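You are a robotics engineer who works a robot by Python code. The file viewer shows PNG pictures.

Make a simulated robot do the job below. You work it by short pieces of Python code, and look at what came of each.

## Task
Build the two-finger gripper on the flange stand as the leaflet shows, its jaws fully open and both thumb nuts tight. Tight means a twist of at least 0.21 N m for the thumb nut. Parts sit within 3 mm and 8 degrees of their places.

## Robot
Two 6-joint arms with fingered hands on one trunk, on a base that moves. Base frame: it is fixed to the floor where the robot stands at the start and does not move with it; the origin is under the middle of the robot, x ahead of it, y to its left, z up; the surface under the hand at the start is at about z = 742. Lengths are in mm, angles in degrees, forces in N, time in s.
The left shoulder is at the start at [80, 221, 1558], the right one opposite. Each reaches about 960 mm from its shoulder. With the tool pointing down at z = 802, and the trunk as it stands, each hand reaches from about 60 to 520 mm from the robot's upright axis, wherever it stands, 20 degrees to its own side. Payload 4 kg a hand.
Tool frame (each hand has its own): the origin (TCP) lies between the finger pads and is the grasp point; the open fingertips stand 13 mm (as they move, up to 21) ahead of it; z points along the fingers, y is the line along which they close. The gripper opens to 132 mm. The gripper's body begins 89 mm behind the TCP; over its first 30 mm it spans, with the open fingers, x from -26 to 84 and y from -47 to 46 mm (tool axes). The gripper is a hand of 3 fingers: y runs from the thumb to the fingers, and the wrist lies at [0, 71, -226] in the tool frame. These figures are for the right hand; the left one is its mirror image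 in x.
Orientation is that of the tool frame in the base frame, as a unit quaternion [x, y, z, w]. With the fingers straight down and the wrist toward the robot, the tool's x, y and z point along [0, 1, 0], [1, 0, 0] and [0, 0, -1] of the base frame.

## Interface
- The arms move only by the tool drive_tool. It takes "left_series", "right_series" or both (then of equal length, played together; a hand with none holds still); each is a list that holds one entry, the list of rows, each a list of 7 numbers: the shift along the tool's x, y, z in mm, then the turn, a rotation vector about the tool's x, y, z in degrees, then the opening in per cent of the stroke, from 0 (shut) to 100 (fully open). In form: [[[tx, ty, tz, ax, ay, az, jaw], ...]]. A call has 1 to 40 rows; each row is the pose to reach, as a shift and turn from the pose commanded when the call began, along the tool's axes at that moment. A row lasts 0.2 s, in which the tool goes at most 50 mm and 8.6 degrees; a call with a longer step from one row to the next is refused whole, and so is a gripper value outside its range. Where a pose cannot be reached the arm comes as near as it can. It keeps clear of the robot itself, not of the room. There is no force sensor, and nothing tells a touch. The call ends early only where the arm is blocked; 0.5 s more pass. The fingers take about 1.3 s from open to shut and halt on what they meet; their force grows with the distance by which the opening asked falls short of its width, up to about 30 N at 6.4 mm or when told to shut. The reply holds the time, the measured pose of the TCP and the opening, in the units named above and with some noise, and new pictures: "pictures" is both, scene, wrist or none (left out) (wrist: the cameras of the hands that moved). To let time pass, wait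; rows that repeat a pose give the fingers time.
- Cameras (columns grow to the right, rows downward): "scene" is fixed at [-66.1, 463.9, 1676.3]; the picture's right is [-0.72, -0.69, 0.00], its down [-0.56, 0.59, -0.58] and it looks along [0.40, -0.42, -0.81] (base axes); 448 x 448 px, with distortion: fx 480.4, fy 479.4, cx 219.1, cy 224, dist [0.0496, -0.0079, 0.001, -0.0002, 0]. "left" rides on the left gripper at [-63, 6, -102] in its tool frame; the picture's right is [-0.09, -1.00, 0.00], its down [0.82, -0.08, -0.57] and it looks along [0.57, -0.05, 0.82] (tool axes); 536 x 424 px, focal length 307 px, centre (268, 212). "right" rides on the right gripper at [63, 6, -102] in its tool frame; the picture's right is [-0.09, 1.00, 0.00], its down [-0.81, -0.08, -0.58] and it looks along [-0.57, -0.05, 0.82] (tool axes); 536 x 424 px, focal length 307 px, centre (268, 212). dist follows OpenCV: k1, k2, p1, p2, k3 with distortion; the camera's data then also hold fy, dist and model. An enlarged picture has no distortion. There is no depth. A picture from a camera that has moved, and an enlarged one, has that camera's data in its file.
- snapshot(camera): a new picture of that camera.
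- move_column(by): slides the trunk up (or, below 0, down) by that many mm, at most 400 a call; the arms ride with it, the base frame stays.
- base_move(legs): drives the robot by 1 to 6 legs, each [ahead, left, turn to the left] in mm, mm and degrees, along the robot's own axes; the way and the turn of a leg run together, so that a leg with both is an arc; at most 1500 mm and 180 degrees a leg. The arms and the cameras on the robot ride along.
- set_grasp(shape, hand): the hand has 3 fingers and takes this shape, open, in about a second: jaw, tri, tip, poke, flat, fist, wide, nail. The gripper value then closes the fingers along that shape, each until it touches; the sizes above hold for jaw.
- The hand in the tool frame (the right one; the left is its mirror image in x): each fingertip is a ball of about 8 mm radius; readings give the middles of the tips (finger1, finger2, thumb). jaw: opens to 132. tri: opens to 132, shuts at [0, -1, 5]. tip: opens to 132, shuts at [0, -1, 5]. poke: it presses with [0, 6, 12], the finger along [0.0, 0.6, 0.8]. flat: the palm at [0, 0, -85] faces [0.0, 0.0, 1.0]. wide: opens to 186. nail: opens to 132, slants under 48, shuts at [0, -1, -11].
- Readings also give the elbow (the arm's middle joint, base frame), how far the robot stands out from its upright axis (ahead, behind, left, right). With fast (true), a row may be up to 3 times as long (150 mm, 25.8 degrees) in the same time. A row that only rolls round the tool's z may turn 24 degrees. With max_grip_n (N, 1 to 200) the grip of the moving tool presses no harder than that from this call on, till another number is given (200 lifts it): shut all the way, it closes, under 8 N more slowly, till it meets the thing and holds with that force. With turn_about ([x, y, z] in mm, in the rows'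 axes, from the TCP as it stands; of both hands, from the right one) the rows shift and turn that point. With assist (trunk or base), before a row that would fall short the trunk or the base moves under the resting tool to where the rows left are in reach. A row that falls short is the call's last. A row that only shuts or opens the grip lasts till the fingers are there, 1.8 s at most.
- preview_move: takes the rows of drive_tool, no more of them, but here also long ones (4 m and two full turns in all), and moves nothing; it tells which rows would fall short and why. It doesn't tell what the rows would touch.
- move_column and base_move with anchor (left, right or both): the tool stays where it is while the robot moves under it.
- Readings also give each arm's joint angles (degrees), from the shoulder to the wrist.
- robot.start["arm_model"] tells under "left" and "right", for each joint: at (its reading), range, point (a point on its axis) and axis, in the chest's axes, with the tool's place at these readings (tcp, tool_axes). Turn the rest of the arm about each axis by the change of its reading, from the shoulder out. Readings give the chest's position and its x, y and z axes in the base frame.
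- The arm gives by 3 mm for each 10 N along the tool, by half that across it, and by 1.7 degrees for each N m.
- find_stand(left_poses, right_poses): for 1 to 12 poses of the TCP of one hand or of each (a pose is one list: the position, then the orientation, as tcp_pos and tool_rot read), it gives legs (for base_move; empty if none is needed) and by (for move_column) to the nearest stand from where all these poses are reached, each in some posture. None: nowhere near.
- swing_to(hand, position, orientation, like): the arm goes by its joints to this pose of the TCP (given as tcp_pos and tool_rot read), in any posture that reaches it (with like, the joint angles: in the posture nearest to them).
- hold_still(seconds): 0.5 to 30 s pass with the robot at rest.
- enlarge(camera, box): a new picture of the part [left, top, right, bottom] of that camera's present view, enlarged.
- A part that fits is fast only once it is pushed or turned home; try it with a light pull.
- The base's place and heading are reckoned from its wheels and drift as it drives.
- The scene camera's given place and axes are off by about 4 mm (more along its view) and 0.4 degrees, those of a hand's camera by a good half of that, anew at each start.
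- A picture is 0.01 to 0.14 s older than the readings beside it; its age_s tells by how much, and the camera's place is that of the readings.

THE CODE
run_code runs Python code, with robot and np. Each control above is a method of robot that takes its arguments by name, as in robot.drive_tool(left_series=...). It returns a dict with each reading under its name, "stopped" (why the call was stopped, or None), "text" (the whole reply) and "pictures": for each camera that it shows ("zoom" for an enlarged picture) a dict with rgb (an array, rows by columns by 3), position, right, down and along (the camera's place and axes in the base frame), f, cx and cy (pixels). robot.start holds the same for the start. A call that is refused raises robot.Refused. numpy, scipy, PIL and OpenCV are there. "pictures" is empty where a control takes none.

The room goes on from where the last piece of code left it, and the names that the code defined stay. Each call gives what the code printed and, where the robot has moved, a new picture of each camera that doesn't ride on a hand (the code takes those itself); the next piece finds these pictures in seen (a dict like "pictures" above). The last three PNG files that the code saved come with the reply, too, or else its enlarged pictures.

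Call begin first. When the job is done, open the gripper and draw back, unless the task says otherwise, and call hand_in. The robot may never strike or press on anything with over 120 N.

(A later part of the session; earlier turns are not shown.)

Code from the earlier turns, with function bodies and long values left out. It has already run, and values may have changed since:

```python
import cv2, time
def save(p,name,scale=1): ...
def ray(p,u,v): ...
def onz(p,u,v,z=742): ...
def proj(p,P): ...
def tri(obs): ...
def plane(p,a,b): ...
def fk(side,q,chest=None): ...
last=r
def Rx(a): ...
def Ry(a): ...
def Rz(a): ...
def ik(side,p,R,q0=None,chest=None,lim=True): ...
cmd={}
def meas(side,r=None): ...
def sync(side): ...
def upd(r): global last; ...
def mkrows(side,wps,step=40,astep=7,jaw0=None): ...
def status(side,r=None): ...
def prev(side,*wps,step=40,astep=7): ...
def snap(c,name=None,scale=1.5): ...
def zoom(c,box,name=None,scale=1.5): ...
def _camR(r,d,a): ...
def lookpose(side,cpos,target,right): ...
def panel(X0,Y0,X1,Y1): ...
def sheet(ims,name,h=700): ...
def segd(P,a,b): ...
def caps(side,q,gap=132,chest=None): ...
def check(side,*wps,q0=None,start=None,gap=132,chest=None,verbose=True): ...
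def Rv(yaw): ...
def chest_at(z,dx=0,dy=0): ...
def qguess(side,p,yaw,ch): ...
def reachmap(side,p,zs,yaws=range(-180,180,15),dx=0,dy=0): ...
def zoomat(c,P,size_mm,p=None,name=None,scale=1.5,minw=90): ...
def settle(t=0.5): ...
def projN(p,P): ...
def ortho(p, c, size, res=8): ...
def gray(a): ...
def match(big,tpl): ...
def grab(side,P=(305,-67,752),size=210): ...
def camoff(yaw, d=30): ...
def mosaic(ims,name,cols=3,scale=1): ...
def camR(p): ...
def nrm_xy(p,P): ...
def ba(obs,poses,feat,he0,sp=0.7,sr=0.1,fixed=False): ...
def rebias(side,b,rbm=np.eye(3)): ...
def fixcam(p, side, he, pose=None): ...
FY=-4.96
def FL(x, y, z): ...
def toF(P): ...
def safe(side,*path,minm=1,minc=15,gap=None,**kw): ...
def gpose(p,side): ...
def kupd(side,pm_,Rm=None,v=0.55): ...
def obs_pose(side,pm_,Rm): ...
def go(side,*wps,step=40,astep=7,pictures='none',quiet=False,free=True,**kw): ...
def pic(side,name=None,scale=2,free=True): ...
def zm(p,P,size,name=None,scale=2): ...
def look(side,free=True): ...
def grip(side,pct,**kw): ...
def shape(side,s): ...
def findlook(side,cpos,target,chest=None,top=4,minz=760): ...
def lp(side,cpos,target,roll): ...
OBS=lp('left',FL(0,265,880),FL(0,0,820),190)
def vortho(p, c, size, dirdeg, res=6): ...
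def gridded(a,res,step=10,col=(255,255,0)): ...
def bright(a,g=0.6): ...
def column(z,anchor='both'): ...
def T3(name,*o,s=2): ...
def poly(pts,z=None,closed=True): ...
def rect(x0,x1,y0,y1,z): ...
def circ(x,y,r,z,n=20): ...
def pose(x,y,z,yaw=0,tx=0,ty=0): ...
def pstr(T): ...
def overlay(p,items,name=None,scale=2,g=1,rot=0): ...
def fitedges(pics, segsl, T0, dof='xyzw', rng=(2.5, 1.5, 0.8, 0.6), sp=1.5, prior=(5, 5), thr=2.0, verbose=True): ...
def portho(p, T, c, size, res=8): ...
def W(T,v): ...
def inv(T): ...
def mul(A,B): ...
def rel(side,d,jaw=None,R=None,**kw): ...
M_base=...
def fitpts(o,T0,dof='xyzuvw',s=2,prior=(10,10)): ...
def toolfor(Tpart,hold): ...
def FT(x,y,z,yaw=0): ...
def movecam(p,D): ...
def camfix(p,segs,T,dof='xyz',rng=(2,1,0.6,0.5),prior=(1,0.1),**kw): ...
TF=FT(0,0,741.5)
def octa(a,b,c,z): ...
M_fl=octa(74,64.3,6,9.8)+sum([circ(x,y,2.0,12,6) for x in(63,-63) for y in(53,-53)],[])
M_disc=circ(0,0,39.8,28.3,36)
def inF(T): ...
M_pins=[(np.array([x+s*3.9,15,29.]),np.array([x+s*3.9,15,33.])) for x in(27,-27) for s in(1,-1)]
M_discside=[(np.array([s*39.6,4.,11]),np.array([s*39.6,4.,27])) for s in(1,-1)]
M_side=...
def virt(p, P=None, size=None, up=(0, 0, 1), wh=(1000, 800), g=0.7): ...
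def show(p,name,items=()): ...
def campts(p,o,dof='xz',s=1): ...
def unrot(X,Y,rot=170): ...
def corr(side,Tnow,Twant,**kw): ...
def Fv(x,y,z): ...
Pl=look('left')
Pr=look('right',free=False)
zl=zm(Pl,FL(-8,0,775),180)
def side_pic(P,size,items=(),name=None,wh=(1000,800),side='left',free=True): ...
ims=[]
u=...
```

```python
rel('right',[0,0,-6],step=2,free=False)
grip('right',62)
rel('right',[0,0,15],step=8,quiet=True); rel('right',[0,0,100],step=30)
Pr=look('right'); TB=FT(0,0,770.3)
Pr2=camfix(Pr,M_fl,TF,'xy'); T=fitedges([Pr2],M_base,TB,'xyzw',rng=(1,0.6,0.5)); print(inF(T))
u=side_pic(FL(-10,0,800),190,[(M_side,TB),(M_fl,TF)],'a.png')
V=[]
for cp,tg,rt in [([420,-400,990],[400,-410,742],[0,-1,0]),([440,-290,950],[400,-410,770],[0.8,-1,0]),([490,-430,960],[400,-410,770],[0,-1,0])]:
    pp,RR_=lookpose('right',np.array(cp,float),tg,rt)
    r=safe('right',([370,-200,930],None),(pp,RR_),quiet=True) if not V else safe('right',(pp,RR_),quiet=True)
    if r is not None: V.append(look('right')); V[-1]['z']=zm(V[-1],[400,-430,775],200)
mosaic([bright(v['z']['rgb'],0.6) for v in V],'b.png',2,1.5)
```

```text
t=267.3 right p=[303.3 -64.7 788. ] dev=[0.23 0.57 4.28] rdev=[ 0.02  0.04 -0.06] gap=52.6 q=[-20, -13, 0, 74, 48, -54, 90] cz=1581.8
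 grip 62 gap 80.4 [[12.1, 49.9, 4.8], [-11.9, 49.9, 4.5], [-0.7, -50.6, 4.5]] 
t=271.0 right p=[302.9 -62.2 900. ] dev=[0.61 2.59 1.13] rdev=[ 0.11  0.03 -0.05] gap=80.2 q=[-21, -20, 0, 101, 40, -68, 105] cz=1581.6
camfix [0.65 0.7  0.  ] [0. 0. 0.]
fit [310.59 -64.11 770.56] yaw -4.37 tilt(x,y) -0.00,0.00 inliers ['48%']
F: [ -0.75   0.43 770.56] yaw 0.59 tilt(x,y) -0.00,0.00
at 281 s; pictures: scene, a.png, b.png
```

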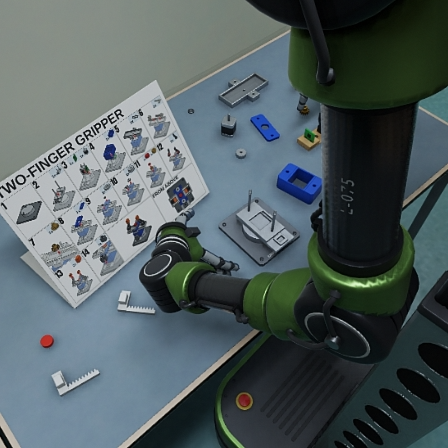

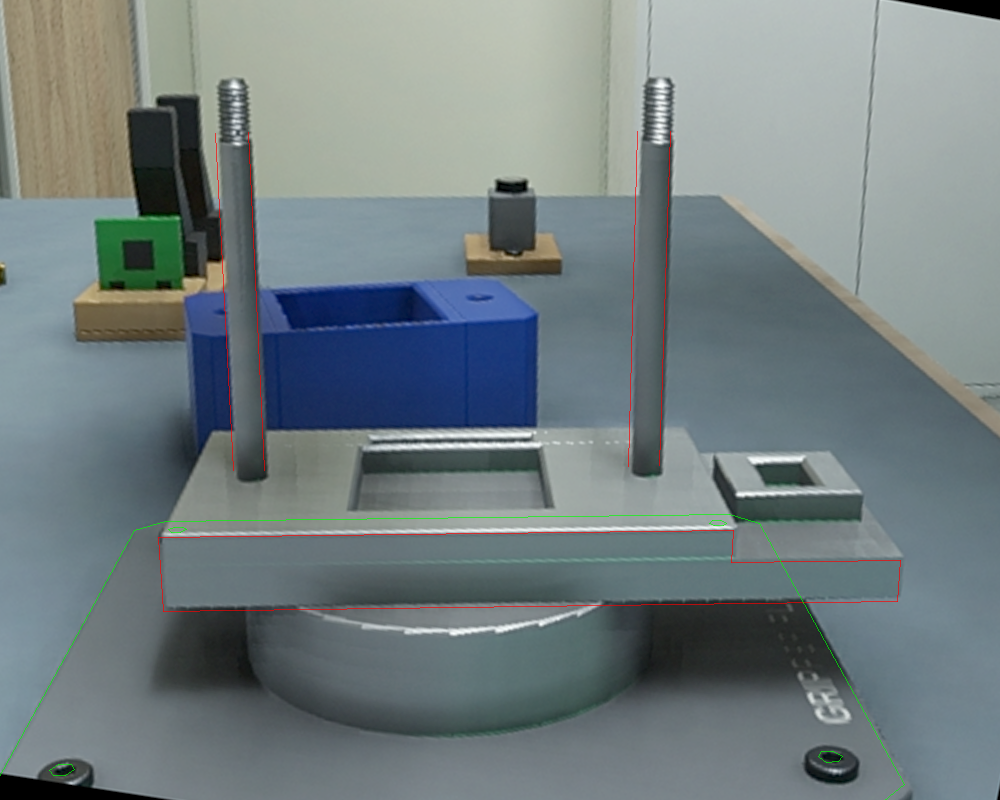

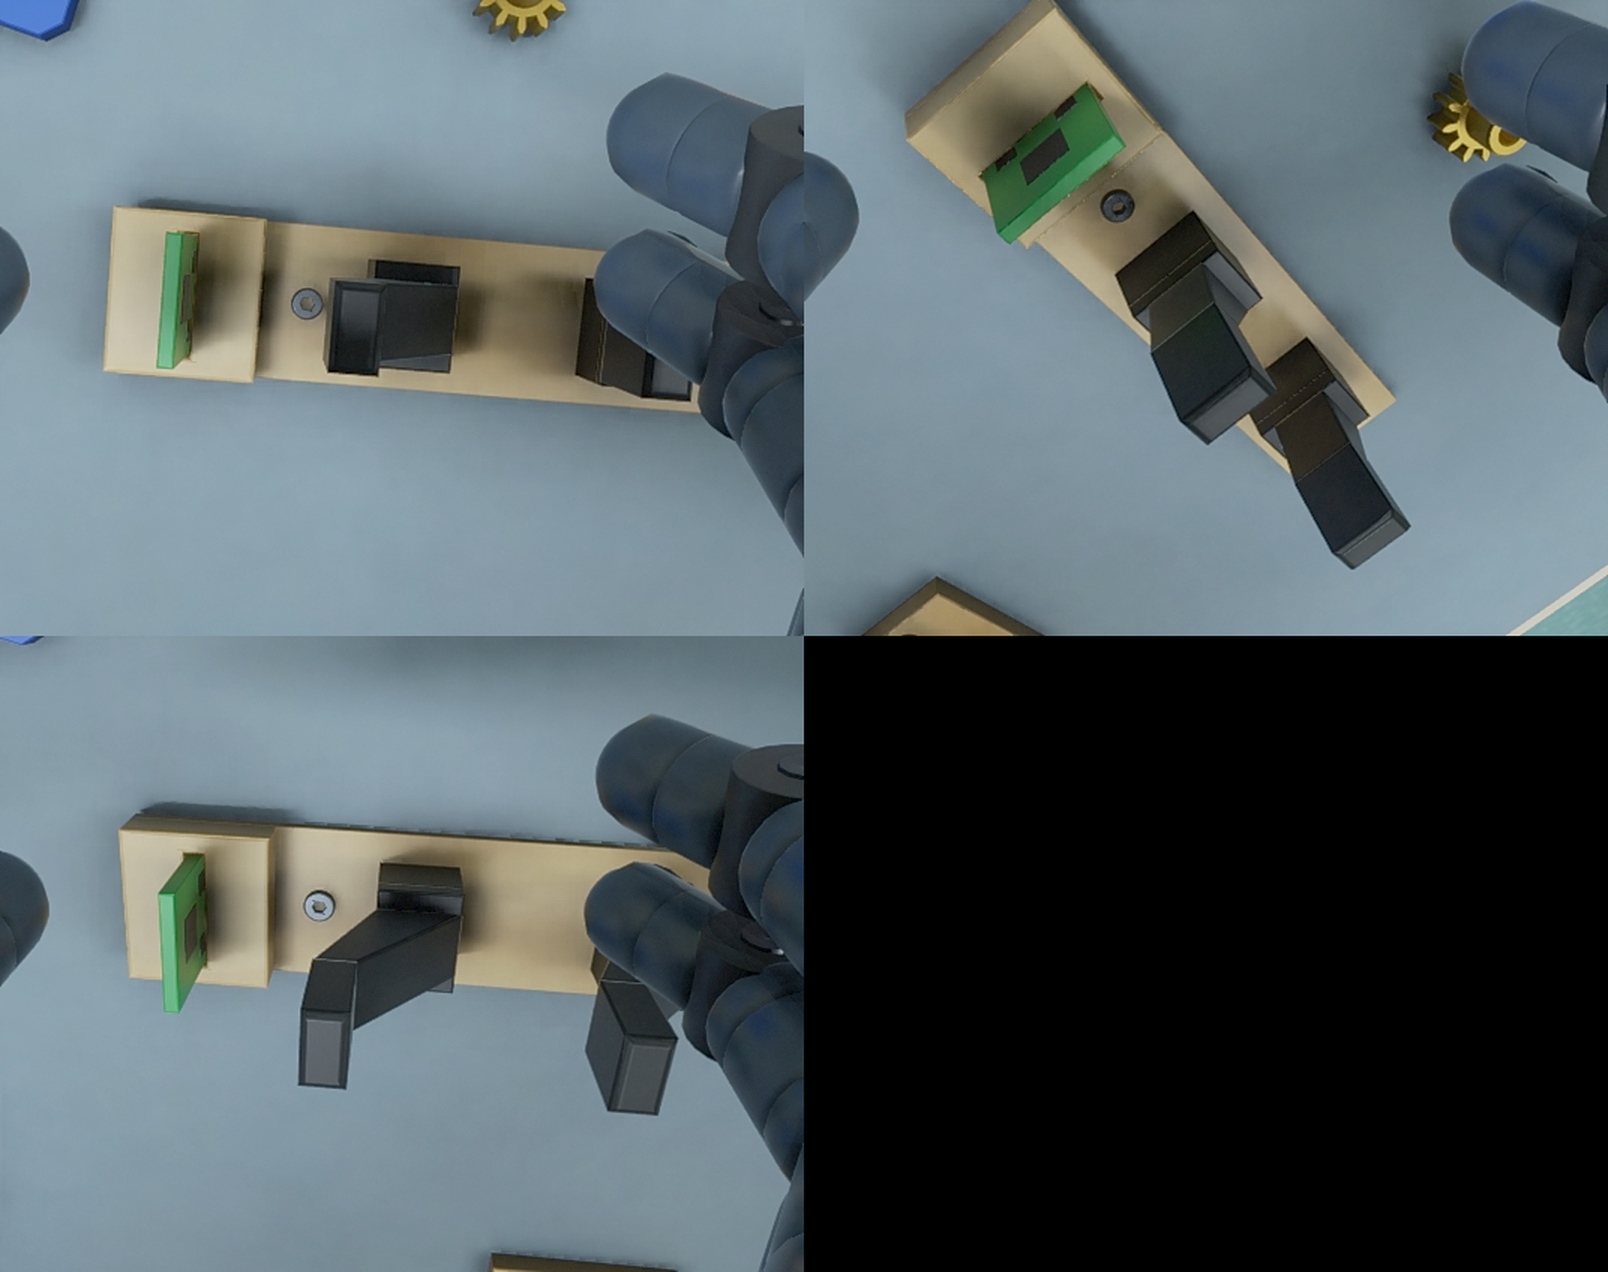

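```python
a,b,c=[v['z'] for v in V]
def T3m(name,pa,pb,pc):
    o=[]
    if pa:o.append((a,*pa))
    if pb:o.append((b,pb[0]-804,pb[1]))
    if pc:o.append((c,pc[0],pc[1]-636))
    return T3(name,*o,s=1.5)
T3m('board far l',(165,233),(1115,139),(160,894));T3m('board far r',(183,233),(1125,146),(175,895));T3m('board near r',(175,367),(1012,243),(178,1011));T3m('board near l',(157,366),(1001,234),(164,1011))
T3m('block far l',(113,208),(908,138),(120,828));T3m('block near l',(105,371),(1031,246),(130,978));T3m('block far r',(266,220),(1056,8),(273,839));T3m('block near r',(254,382),(1160,133),(268,988))
print('--')
T3m('block far l',(113,208),(1056,8),(120,828));T3m('block near l',(105,371),(908,138),(130,978));T3m('block far r',(266,220),(1160,133),(273,839));T3m('block near r',(254,382),(1031,246),(268,988))
T3m('fA far l',(329,281),(1258,371),(302,1009));T3m('fA far r',(385,281),(1276,390),(353,1010));T3m('fA near r',(380,375),(1208,443),(347,1089));T3m('fA near l',(326,372),(1185,420),(298,1085))
T3m('fB far l',None,(1397,511),(619,1035));T3m('fB far r',None,(1411,526),(677,1038));T3m('fB near r',(690,401),(1354,569),(659,1115));T3m('fB near l',(642,397),(1335,552),(608,1111))
T3m('screw',(306,303),(1117,206),(319,905))
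T3m('fA foot far l top',(367,276),(1213,247),(377,891));T3m('fA foot far r top',(459,281),(1261,297),(464,897));T3m('fA foot far l bot',(370,260),(1194,212),(381,863))
```

```text
board far l [ 420.15 -373.49  784.79] [0.49, 0.74, 0.35]
board far r [ 420.02 -377.03  783.79] [0.69, 0.52, 0.2]
board near r [ 388.82 -374.39  784.1 ] [0.76, 0.44, 0.47]
board near l [ 389.2  -370.71  784.86] [0.41, 0.37, 0.15]
block far l [ 415.65 -354.24  767.72] [12.24, 27.77, 15.96]
block near l [ 396.39 -366.23  798.11] [7.54, 4.17, 7.87]
block far r [ 419.17 -385.53  695.82] [12.19, 11.44, 12.36]
block near r [ 401.23 -392.12  777.56] [16.6, 25.35, 9.43]
--
block far l [ 427.92 -355.62  755.26] [0.1, 0.24, 0.18]
block near l [ 384.14 -352.05  755.45] [0.63, 0.33, 0.45]
block far r [ 424.1  -395.92  753.71] [0.88, 0.74, 0.3]
block near r [ 381.2  -392.11  755.96] [0.45, 0.35, 0.46]
fA far l [ 410.61 -410.48  823.24] [0.85, 0.49, 0.72]
fA far r [ 409.62 -420.57  820.74] [0.8, 0.77, 0.16]
fA near r [ 391.59 -419.21  820.92] [0.72, 0.42, 0.38]
fA near l [ 392.93 -409.1   822.03] [0.06, 0.13, 0.08]
fB far l [ 405.43 -470.95  823.47] [0.39, 0.39]
fB far r [ 403.65 -482.36  821.07] [0.18, 0.18]
fB near r [ 386.43 -481.17  821.49] [0.32, 0.18, 0.16]
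fB near l [ 387.37 -471.26  821.69] [0.39, 0.18, 0.25]
screw [ 401.59 -406.58  745.15] [0.62, 0.66, 0.13]
fA foot far l top [ 411.77 -423.38  763.29] [1.91, 1.22, 0.79]
fA foot far r top [ 410.21 -446.36  763.35] [1.4, 1.05, 0.71]
fA foot far l bot [ 413.83 -424.5   744.95] [0.57, 0.48, 0.25]
at 281 s; pictures: none, as the robot has not moved
```

```python
print('         |'+'-180  -90   0     90    |')
print('left board'); reachmap('left',(404.6,-374,781),[1440,1400,1360,1320,1280])
print('left fingerA'); reachmap('left',(401,-415,817),[1400,1360,1320,1280])
print('right fingerA'); reachmap('right',(401,-415,817),[1585,1500,1440,1400,1360,1320])
print('right fingerA up'); reachmap('right',(401,-415,860),[1585,1500,1440,1400,1360,1320])
print('right away'); reachmap('right',(420,-620,860),[1440,1400,1360,1320])
for z in (1400,1360,1320): print(z,ik('left',np.array([404.6,-374,781]),Rv(85),[-60,30,0,40,20,-40,120],chest_at(z)),ik('right',np.array([401,-415,860]),Rv(-95),[30,0,0,90,40,-100,90],chest_at(z),lim=False))
```

```text
|-180  -90   0     90    |
left board
  z1440: |                        |
  z1400: |                        |
  z1360: |                 OOOjOO |
  z1320: |O               OOOOjOOO|
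  z1280: |OO             OOOOOjOOO|
left fingerA
  z1400: |                        |
  z1360: |                   OjO  |
  z1320: |                 OOOjOO |
  z1280: |                OOOOjOOO|
right fingerA
  z1585: |OOOOOOOOOOOOOOOOOOOOOOjO|
  z1500: |OOOOOOOjjjjjjOOOOOOOOOjO|
  z1440: |OOOOOOjjjjjjjjjOOOOOOOjO|
  z1400: |OOOOOjjjjjjjjjjjOOOOOOjO|
  z1360: |OOOOOjjjjjjjjjjjOOOOOOjO|
  z1320: |OOOOjjjjjjjjjjjjjOOOOOjO|
right fingerA up
  z1585: |OOOOOOOOOOOOOOOOOOOOOOjO|
  z1500: |OOOOOOjjjjjjjjjOOOOOOOjO|
  z1440: |OOOOOjjjjjjjjjjjOOOOOOjO|
  z1400: |OOOOOjjjjjjjjjjjOOOOOOjO|
  z1360: |OOOOjjjjjjjjjjjjjOOOOOjO|
  z1320: |OOOOjjjjjjjjjjjjjOOOOOjO|
right away
  z1440: |OOOOOjjjjjjjjOOOOOOOOjOO|
  z1400: |OOOOOjjjjjjjjjOOOOOOOjOO|
  z1360: |OOOOjjjjjjjjjjOOOOOOOjOO|
  z1320: |OOOjjjjjjjjjjjjOOOOOOjOO|
1400 (array([-57.73,  51.35,   0.  ,  12.12,  41.55, -35.23, 114.1 ]), 10.63325056135817) (array([  39.78,    5.26,    0.  ,  100.24,   39.5 , -123.98,   72.54]), 4.006214225166939e-10)
1360 (array([-57.59,  46.9 ,   0.  ,  28.03,  32.8 , -46.24, 125.65]), 4.1744967534161435e-13) (array([  39.78,    6.58,    0.  ,  105.45,   42.67, -128.9 ,   77.88]), 2.1275103955754089e-13)
1320 (array([-57.58,  42.66,   0.  ,  42.94,  28.36, -55.45, 132.64]), 3.167273588347166e-13) (array([  39.77,    8.57,    0.  ,  109.97,   46.69, -133.53,   83.97]), 8.687202375402592e-13)
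at 281 s; pictures: none, as the robot has not moved
```

```python
TA=pose(399.6,-435.6,745,-5)
r=safe('right',([401.3,-414.8,875],Rv(-95),22))
rel('right',[0,0,-35],step=20,quiet=True)
Pr=look('right'); z=zm(Pr,[401,-420,800],110)
M_tip=rect(-10,10,15,27,77)
overlay(z,[(M_tip,TA)],'a.png',g=0.45)
mosaic([gridded(bright(portho(z,TA,(0,21,77),50,12),0.4),12,5),gridded(bright(portho(V[2]['z'],TA,(0,21,77),50,12),0.4),12,5),gridded(bright(portho(V[0]['z'],TA,(0,21,77),50,12),0.4),12,5)],'b.png')
```

```text
t=281.7 right p=[ 403.1 -414.1  876.8] dev=[1.8 0.7 1.8] rdev=[ 0.    0.11 -0.16] gap=36.1 q=[40, 8, 0, 69, 32, -100, 55] cz=1585.1
at 284 s; pictures: scene, a.png, b.png
```

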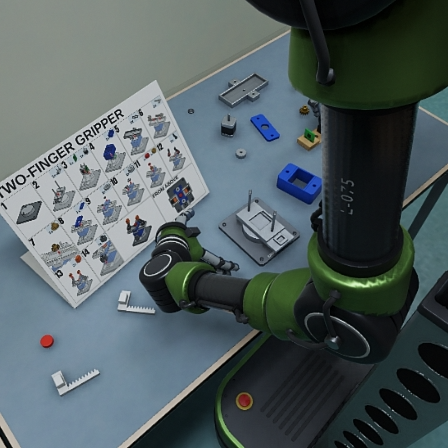

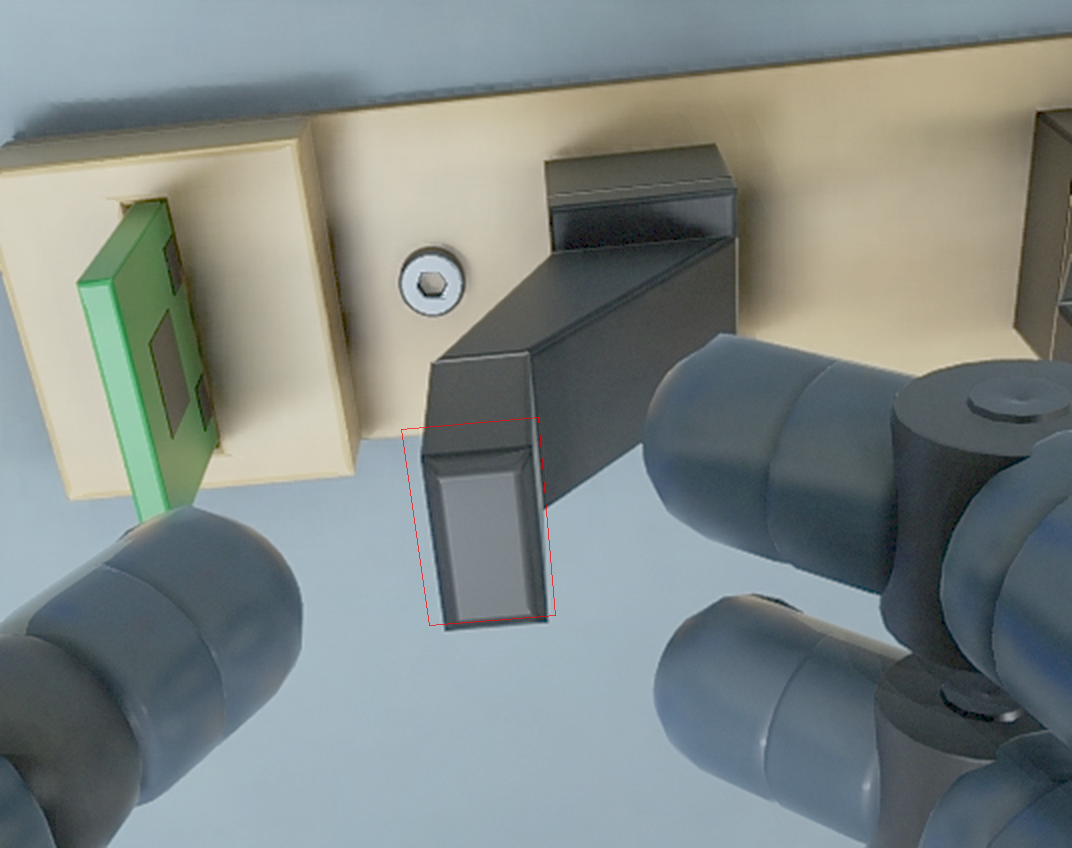

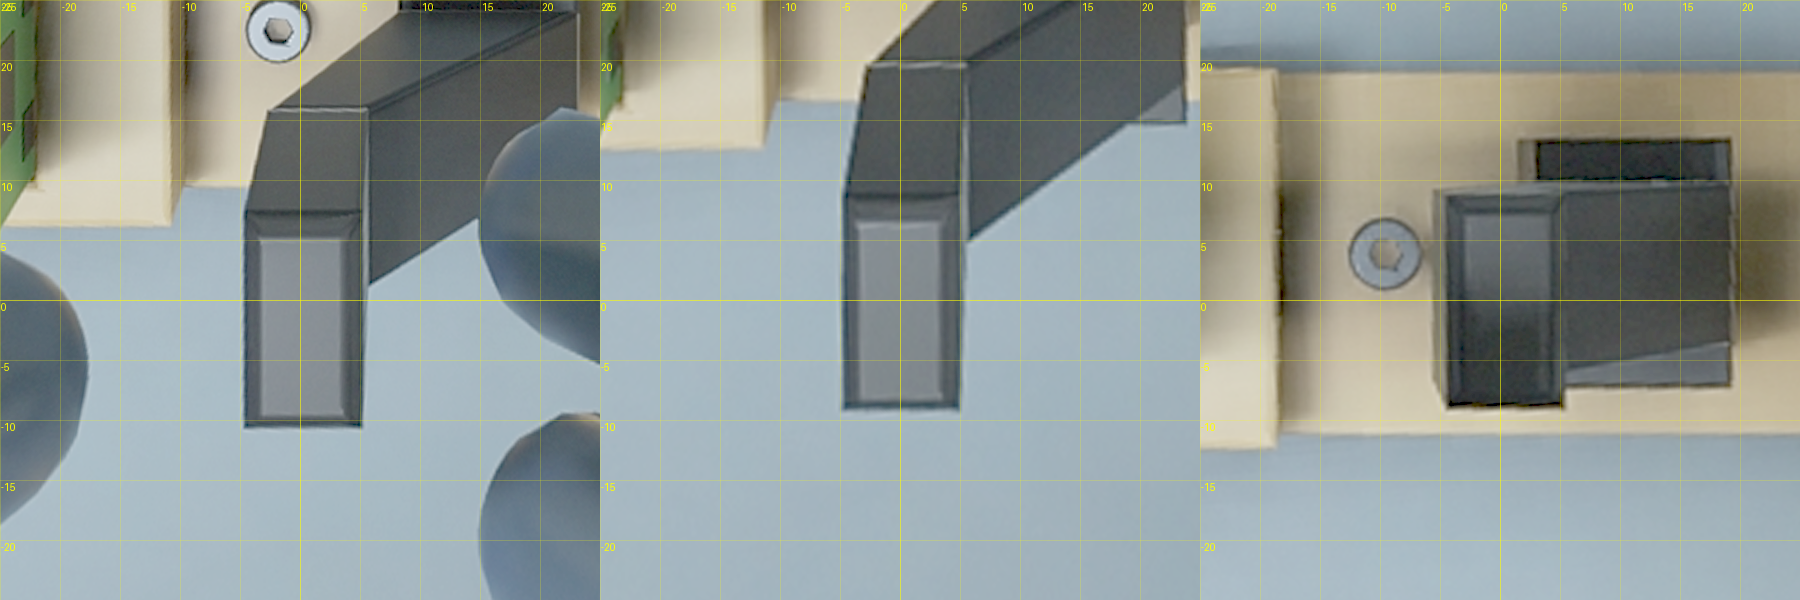

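```python
g=W(TA,(-0.8,20.8,72)); go('right',(g,Rv(-95)),step=10)
grip('right',0,max_grip_n=15)
Pr=look('right',free=False); PA0=zm(Pr,[401,-425,790],110); A_cmd=(cmd['right'][0].copy(),cmd['right'][1].copy())
rel('right',[0,0,4],step=2,free=False)
Pr=look('right',free=False); PA1=zm(Pr,[401,-425,794],110)
mosaic([bright(PA0['rgb'],0.5),bright(PA1['rgb'],0.5)],'a.png',2,1.5); print(last['right_finger_gap'],last['right_fingertips'])
```

```text
t=285.1 right p=[ 401.  -415.   817.9] dev=[ 0.38 -0.19  0.9 ] rdev=[ 0.12  0.22 -0.16] gap=29.0 q=[40, 13, 0, 52, 32, -90, 48] cz=1585.1
 grip 0 gap 5.0 [[12.6, 11.7, 4.4], [-11.6, 10.6, 4.9], [-0.7, -9.5, 4.4]] 
t=288.0 right p=[ 401.6 -415.2  820.8] dev=[ 0.89 -0.34 -0.43] rdev=[-0.01  0.2  -0.13] gap=5.0 q=[40, 12, 0, 53, 32, -91, 48] cz=1585.0
5.0 [[12.6, 11.7, 4.4], [-11.6, 10.6, 4.9], [-0.7, -9.5, 4.4]]
at 289 s; pictures: scene, a.png
```

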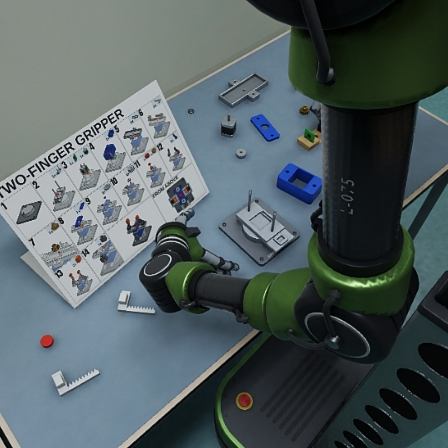

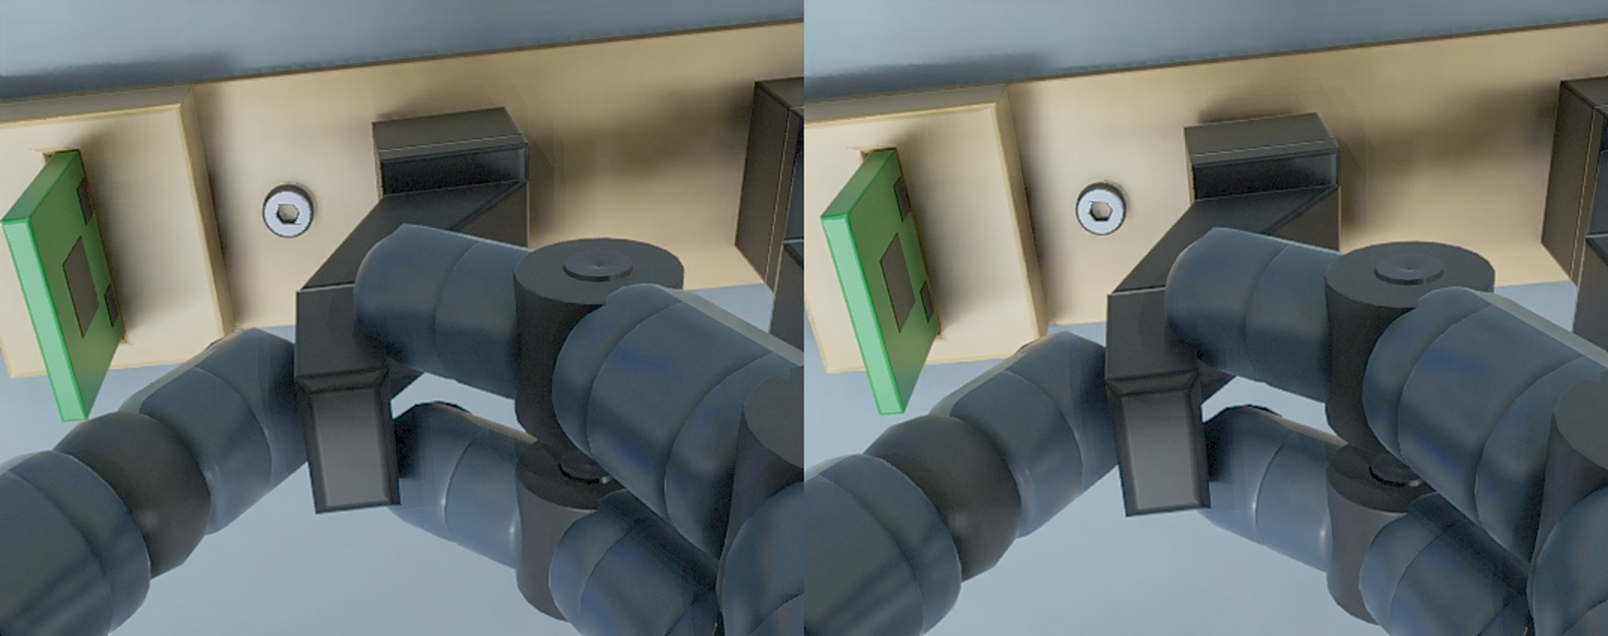

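```python
rel('right',[0,0,14],step=4,free=False)
Pr=look('right'); PA2=zm(Pr,[401,-425,800],110)
rel('right',[0,0,20],step=5)
Pr=look('right'); PA3=zm(Pr,[401,-425,810],130)
rel('right',[-25,0,0],step=10)
Pr=look('right'); PA4=zm(Pr,[401,-435,760],70)
mosaic([bright(x['rgb'],0.5) for x in(PA2,PA3,PA4)],'a.png',2,1.5); print(last['right_finger_gap'],last['right_fingertips'])
```

```text
t=289.7 right p=[ 400.1 -417.   834.9] dev=[-0.61 -2.14 -0.33] rdev=[ 0.11  0.19 -0.13] gap=4.9 q=[40, 11, 0, 58, 32, -94, 50] cz=1585.0
t=291.6 right p=[ 400.1 -414.9  856.1] dev=[-0.45  1.    0.89] rdev=[ 0.1   0.16 -0.11] gap=4.6 q=[40, 9, 0, 64, 32, -97, 52] cz=1585.0
t=293.3 right p=[ 374.1 -414.2  856.1] dev=[-1.52  1.5   0.58] rdev=[ 0.07  0.13 -0.07] gap=4.6 q=[42, 5, 0, 68, 31, -99, 51] cz=1585.0
4.6 [[12.6, 11.7, 4.4], [-11.6, 10.6, 4.9], [-0.7, -9.5, 4.4]]
at 294 s; pictures: scene, a.png
```

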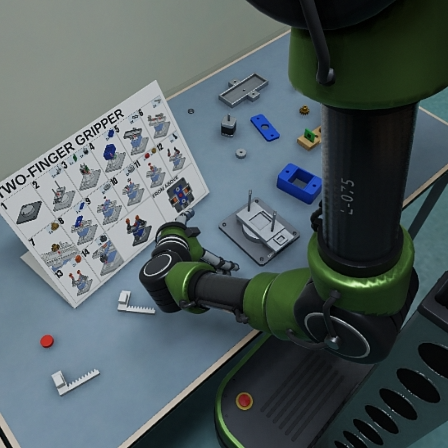

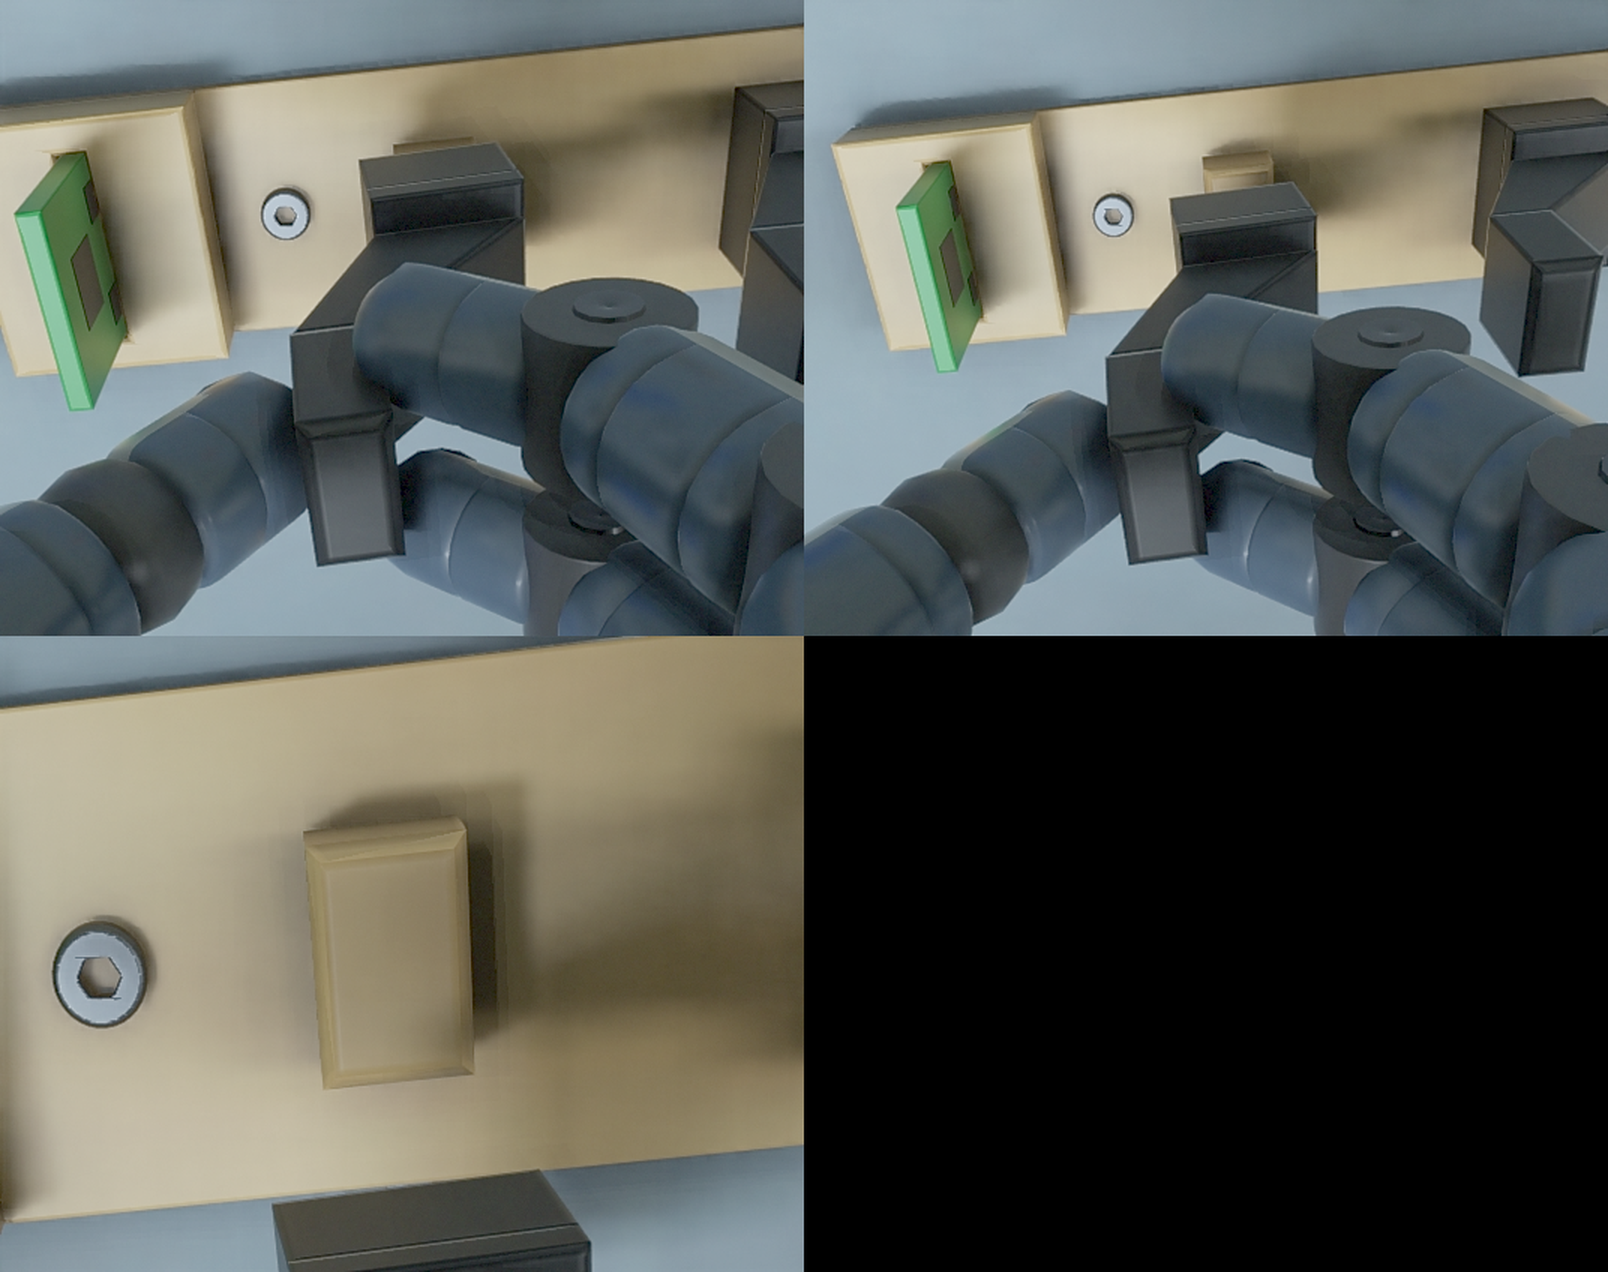

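```python
r=safe('right',([380,-415,905],Rv(-100)),([370,-560,905],Rv(-135)),([400,-640,900],Rv(-140)),step=30)
r=safe('left',(OBS[0]+[0,20,50],None),([360,110,930],Rv(120)),([390,-60,930],Rv(100)))
for z in (1480,1340): print(z,ik('left',np.array([400,-200,900.]),Rv(95),last['left_joint angles'],chest_at(z),lim=False),ik('right',*cmd['right'],last['right_joint angles'],chest_at(z),lim=False))
r=column(1480)
r=safe('left',([400,-200,900],Rv(95)))
r=column(1340)
```

```text
t=296.7 right p=[ 402.7 -640.5  896.7] dev=[ 2.7 -0.5 -3.3] rdev=[ 0.01 -0.26  0.2 ] gap=4.7 q=[60, 32, 0, 36, 40, -80, 68] cz=1584.3
t=301.2 left p=[390.7 -62.8 930.1] dev=[ 0.7 -2.8  0.1] rdev=[ 0.48 -0.19 -0.24] gap=132.0 q=[-36, -2, 0, 90, 31, -60, 127] cz=1585.1
1480 (array([-47.98,  13.89,   0.  ,  82.48,  25.38, -64.82, 138.62]), 2.8982164514707156e-13) (array([ 60.06,  24.99,   0.  ,  66.31,  39.6 , -97.43,  83.07]), 5.1886437400529124e-11)
1340 (array([-47.96,  18.06,   0.  , 100.48,  22.92, -85.11, 147.95]), 5.893116704551455e-13) (array([  60.04,   27.46,    0.  ,   85.97,   43.81, -114.04,   98.33]), 5.866452755673767e-13)
column [1.7, -2.6, 1480.4] None []
t=303.9 left p=[392.2 -63.7 931.9] dev=[ 2.2 -3.7  1.9] rdev=[ 0.48 -0.19 -0.24] gap=132.0 q=[-36, -2, 0, 107, 27, -76, 136] cz=1480.4
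t=303.9 right p=[ 402.4 -640.2  897.2] dev=[ 2.4 -0.2 -2.8] rdev=[ 0.01 -0.26  0.2 ] gap=5.1 q=[60, 25, 0, 67, 40, -98, 82] cz=1480.4
t=305.4 left p=[ 401.4 -198.3  898.1] dev=[ 1.4  1.7 -1.9] rdev=[ 0.12 -0.22 -0.07] gap=132.0 q=[-48, 13, 0, 83, 25, -65, 139] cz=1480.4
column [2.3, -3.1, 1341.2] None []
t=308.4 left p=[ 400.6 -200.   897. ] dev=[ 0.6  0.  -3. ] rdev=[ 0.12 -0.22 -0.07] gap=132.0 q=[-48, 17, 0, 101, 23, -85, 148] cz=1341.4
t=308.4 right p=[ 401.2 -640.3  897.3] dev=[-0.99 -0.12 -0.15] rdev=[ 0.01 -0.22  0.17] gap=4.7 q=[60, 27, 0, 86, 44, -114, 98] cz=1341.4
at 308 s; pictures: scene
```

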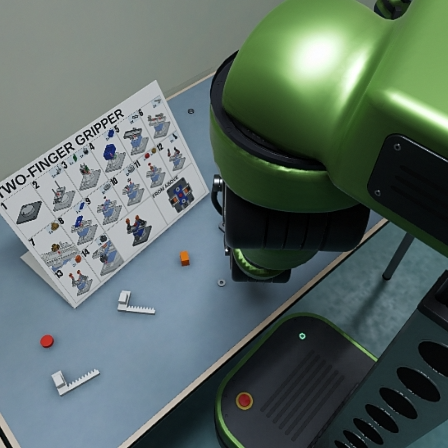

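```python
r=safe('left',([404.6,-374,860],Rv(85),16))
rel('left',[0,0,-50],step=20,quiet=True)
Pl=look('left'); z=zm(Pl,[404.6,-374,775],80)
TP=pose(404.6,-373.9,784.3,-5)   # board frame: origin at the middle of its top edge
M_brd=rect(-16,16,-2,2,0)+[(np.array([16,s*2,0.]),np.array([16,s*2,-28.])) for s in(1,-1)]
T=fitedges([z],M_brd,TP,'xyw'); overlay(z,[(M_brd,T)],'a.png',g=0.7); print(last['left_finger_gap'],last['left_fingertips']); TP=T
```

```text
t=310.0 left p=[ 402.7 -372.1  862.6] dev=[-1.9  1.9  2.6] rdev=[ 0.46 -0.02  0.19] gap=37.6 q=[-58, 40, 0, 58, 25, -66, 140] cz=1341.7
fit [ 404.58 -373.37  784.3 ] yaw -5.03 tilt(x,y) -0.00,0.00 inliers ['82%']
20.2 [[-12.1, 18.0, 5.2], [11.9, 18.1, 5.0], [-0.2, -20.4, 3.8]]
at 313 s; pictures: scene, a.png
```

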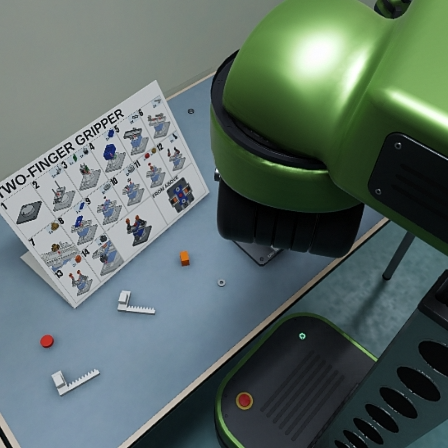

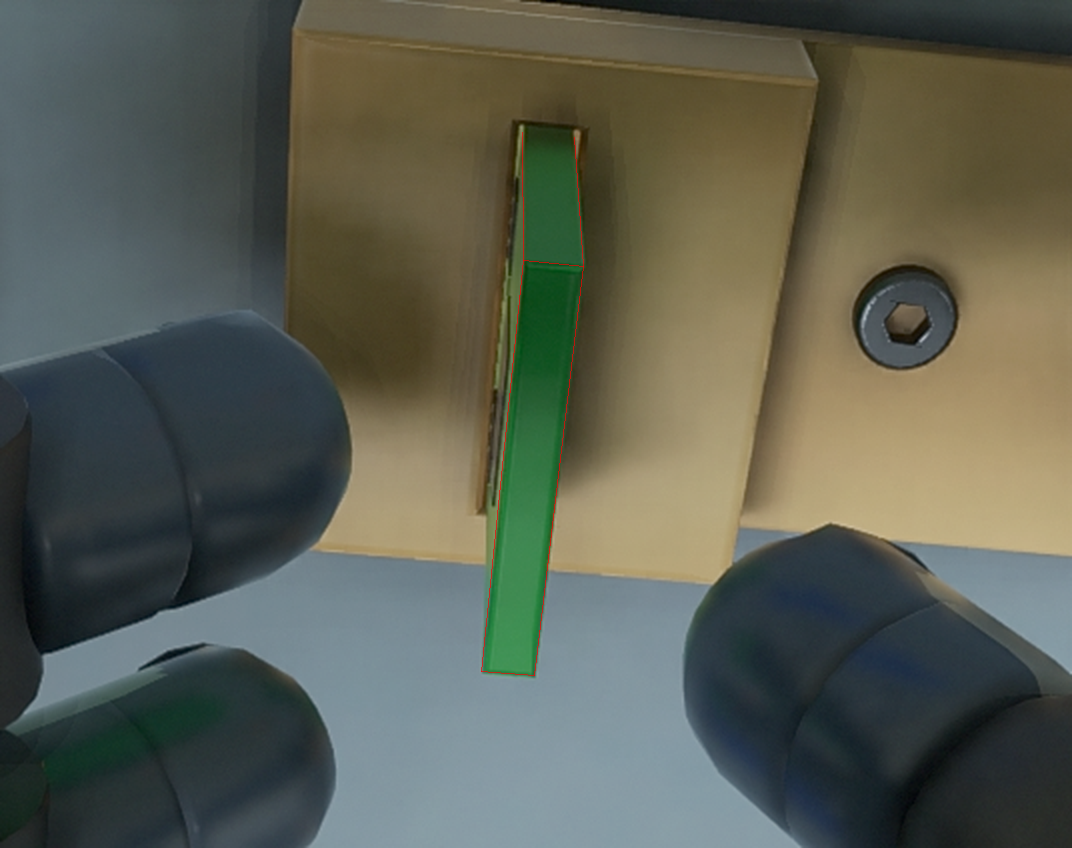

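```python
g=W(TP,(0,0.6,-4.5)); go('left',(g,Rv(85)),step=10)
grip('left',0,max_grip_n=10)
Pl=look('left',free=False); z0=zm(Pl,[404.6,-374,772],70)
rel('left',[0,0,12],step=3,free=False); rel('left',[0,0,20],step=10)
Pl=look('left'); z=zm(Pl,cmd['left'][0]+[0,0,-12],70)
T=mul(Pl['tool'],mul(inv(z0['tool']),TP))
mosaic([overlay(z0,[(M_brd,TP)],scale=1.5,g=.7),overlay(z,[(M_brd,T)],scale=1.5,g=.7)],'a.png'); print(last['left_finger_gap'],last['left_fingertips'])
```

```text
t=313.9 left p=[ 403.1 -372.7  780.1] dev=[-1.53  0.07  0.3 ] rdev=[ 0.23  0.1  -0.27] gap=20.2 q=[-58, 43, 0, 40, 29, -53, 131] cz=1337.5
 grip 0 gap 0.3 [[-12.4, 8.1, 4.6], [12.0, 7.6, 5.1], [0.1, -8.2, 3.8]] 
t=316.9 left p=[ 404.5 -374.3  791.6] dev=[-0.13 -1.53 -0.2 ] rdev=[ 0.23  0.1  -0.27] gap=0.0 q=[-58, 42, 0, 43, 28, -55, 133] cz=1337.6
t=317.7 left p=[ 403.2 -374.3  813.8] dev=[-1.43 -1.53  2.  ] rdev=[ 0.23  0.1  -0.27] gap=0.0 q=[-58, 41, 0, 49, 27, -59, 135] cz=1337.6
0.0 [[-12.4, 8.1, 4.6], [12.0, 7.6, 5.1], [0.1, -8.2, 3.8]]
at 318 s; pictures: scene, a.png
```

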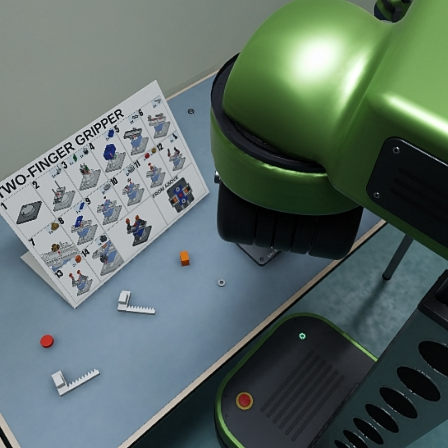

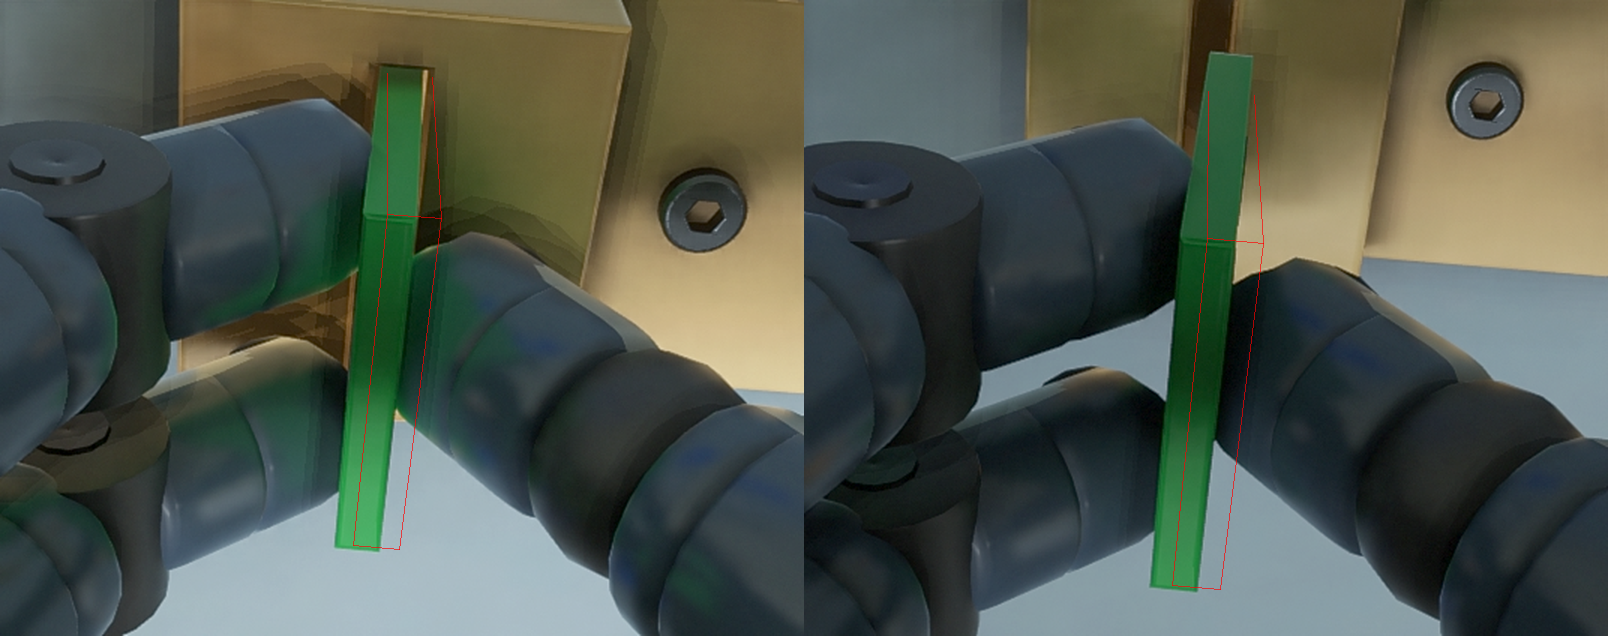

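```python
HP0=mul(inv(z0['tool']),TP)
r=safe('left',([404,-370,880],None),([400,-200,910],Rv(90)),step=30)
r=column(1480)
r=safe('left',([380,-60,930],None),([340,60,930],Rv(90)),step=30)
r=column(1585)
r=safe('right',([370,-560,905],Rv(-135)),([380,-415,905],Rv(-100)),(A_cmd[0]+[0,0,38],A_cmd[1]),step=30)
Pr=look('right'); PB3=zm(Pr,[401,-425,810],130)
rel('right',[0,0,-20],step=8,quiet=True)
Pr=look('right'); PB2=zm(Pr,[401,-425,800],110)
def recam(p,q):
    # picture p resampled into the pixel grid of q (same camera on the hand)
    A=np.array([[q['f']/p['f'],0,q['cx']-.5-(p['cx']-.5)*q['f']/p['f']],[0,q['f']/p['f'],q['cy']-.5-(p['cy']-.5)*q['f']/p['f']]])
    return cv2.warpAffine(np.ascontiguousarray(p['rgb']),A,(q['rgb'].shape[1],q['rgb'].shape[0]),flags=cv2.INTER_CUBIC)
def anag(p,q,g=0.5):
    a=gray(bright(recam(p,q),g)); b=gray(bright(q['rgb'],g)); return np.dstack([a,b,b]).astype(np.uint8)
mosaic([anag(PB3,PA3),anag(PB2,PA2)],'a.png',2,1.7)
```

```text
t=320.6 left p=[ 399.7 -197.3  909.5] dev=[-0.3  2.7 -0.5] rdev=[-0.11 -0.46 -0.23] gap=0.0 q=[-48, 18, 0, 102, 26, -89, 144] cz=1338.2
column [2.9, -2.1, 1479.1] None []
t=323.6 left p=[ 400.4 -199.   908.2] dev=[ 0.4  1.  -1.8] rdev=[ 0.11 -0.   -0.11] gap=0.0 q=[-48, 14, 0, 85, 28, -69, 134] cz=1478.9
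t=323.6 right p=[ 402.4 -640.4  898. ] dev=[ 1.09 -0.11  0.68] rdev=[ 0.01 -0.19  0.15] gap=5.0 q=[60, 24, 0, 67, 40, -98, 83] cz=1478.9
t=326.2 left p=[338.6  62.3 930.9] dev=[-1.4  2.3  0.9] rdev=[ 0.11 -0.11 -0.11] gap=0.0 q=[-19, -16, 0, 121, 38, -90, 113] cz=1478.5
column [1.6, -1.4, 1586.0] None []
t=328.9 left p=[338.7  63.6 931.5] dev=[-1.3  3.6  1.5] rdev=[ 0.23 -0.   -0.11] gap=0.0 q=[-18, -16, 0, 102, 39, -76, 102] cz=1586.0
t=328.9 right p=[ 402.5 -640.2  898.1] dev=[0.22 0.19 0.17] rdev=[ 0.   -0.16  0.12] gap=5.0 q=[60, 32, 0, 35, 40, -79, 67] cz=1586.0
t=331.5 right p=[ 401.1 -412.   855.4] dev=[0.39 2.86 0.17] rdev=[-0.02 -0.03  0.21] gap=2.9 q=[40, 8, 0, 64, 32, -97, 52] cz=1586.4
at 333 s; pictures: scene, a.png
```

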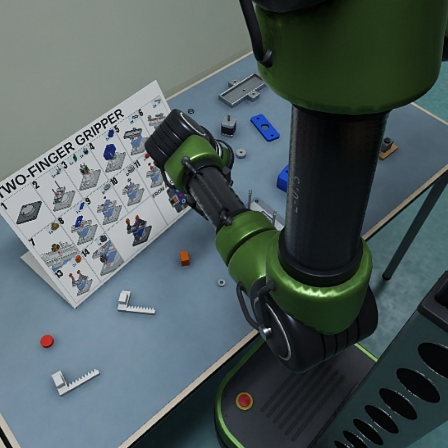

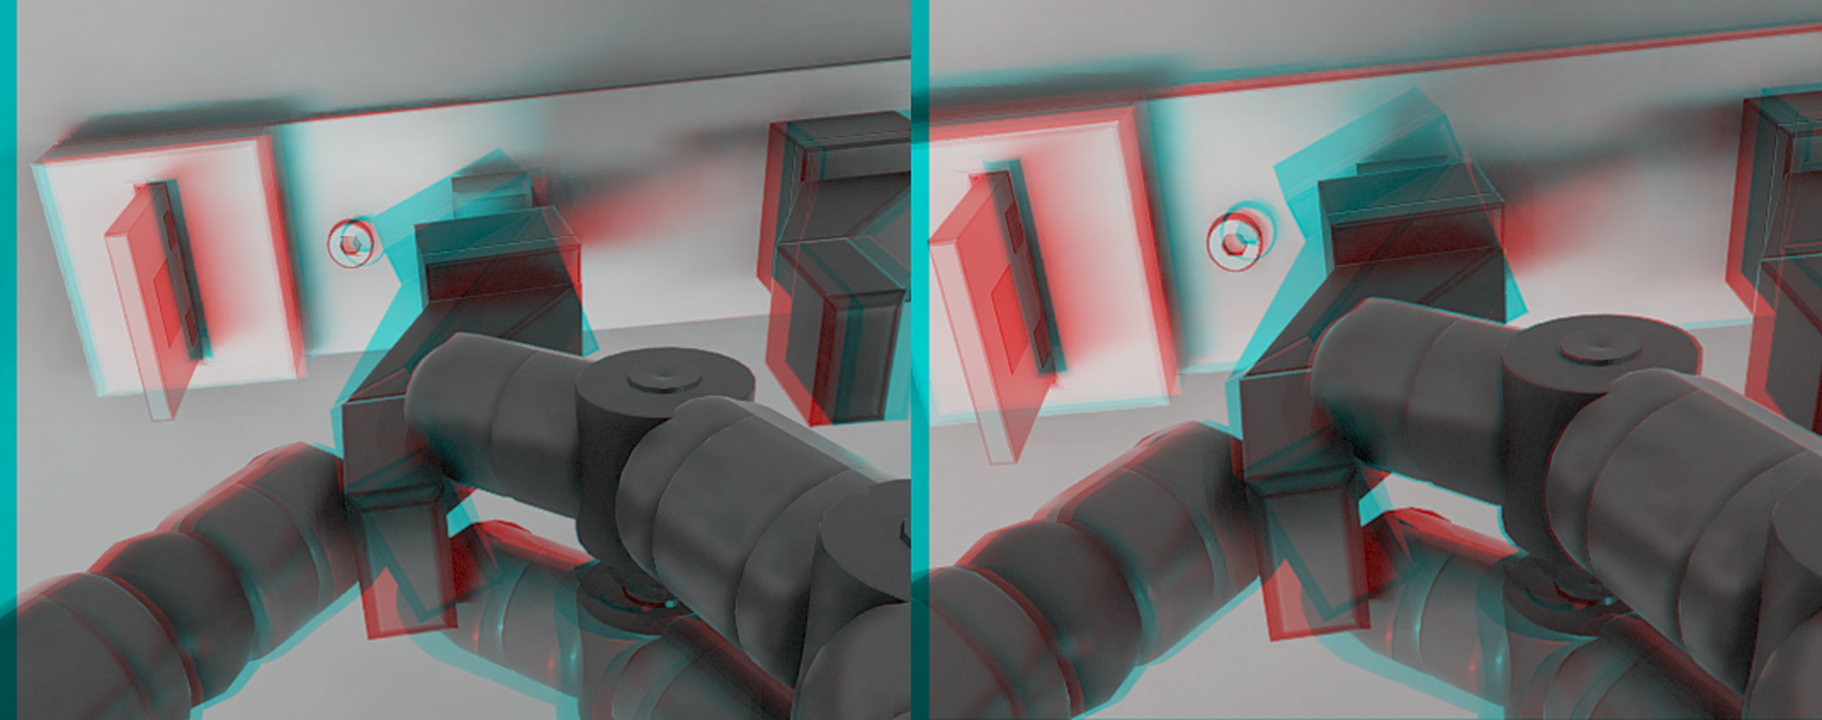

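```python
save({'rgb':bright(PB2['rgb'],0.45)},'a.png',2); save({'rgb':bright(PA2['rgb'],0.45)},'b.png',2)
print(last['right_finger_gap'],last['right_fingertips'],last['left_finger_gap'],last['left_fingertips'])
z=zoomat('scene',[400,-425,790],160,name='c.png',scale=2)
```

```text
3.4 [[11.6, 10.8, 5.6], [-11.7, 7.5, 3.8], [0.2, -8.5, 2.5]] 0.0 [[-12.6, 6.7, 5.4], [12.0, 7.6, 5.1], [-0.2, -8.9, 3.0]]
at 333 s; pictures: a.png, b.png, c.png
```

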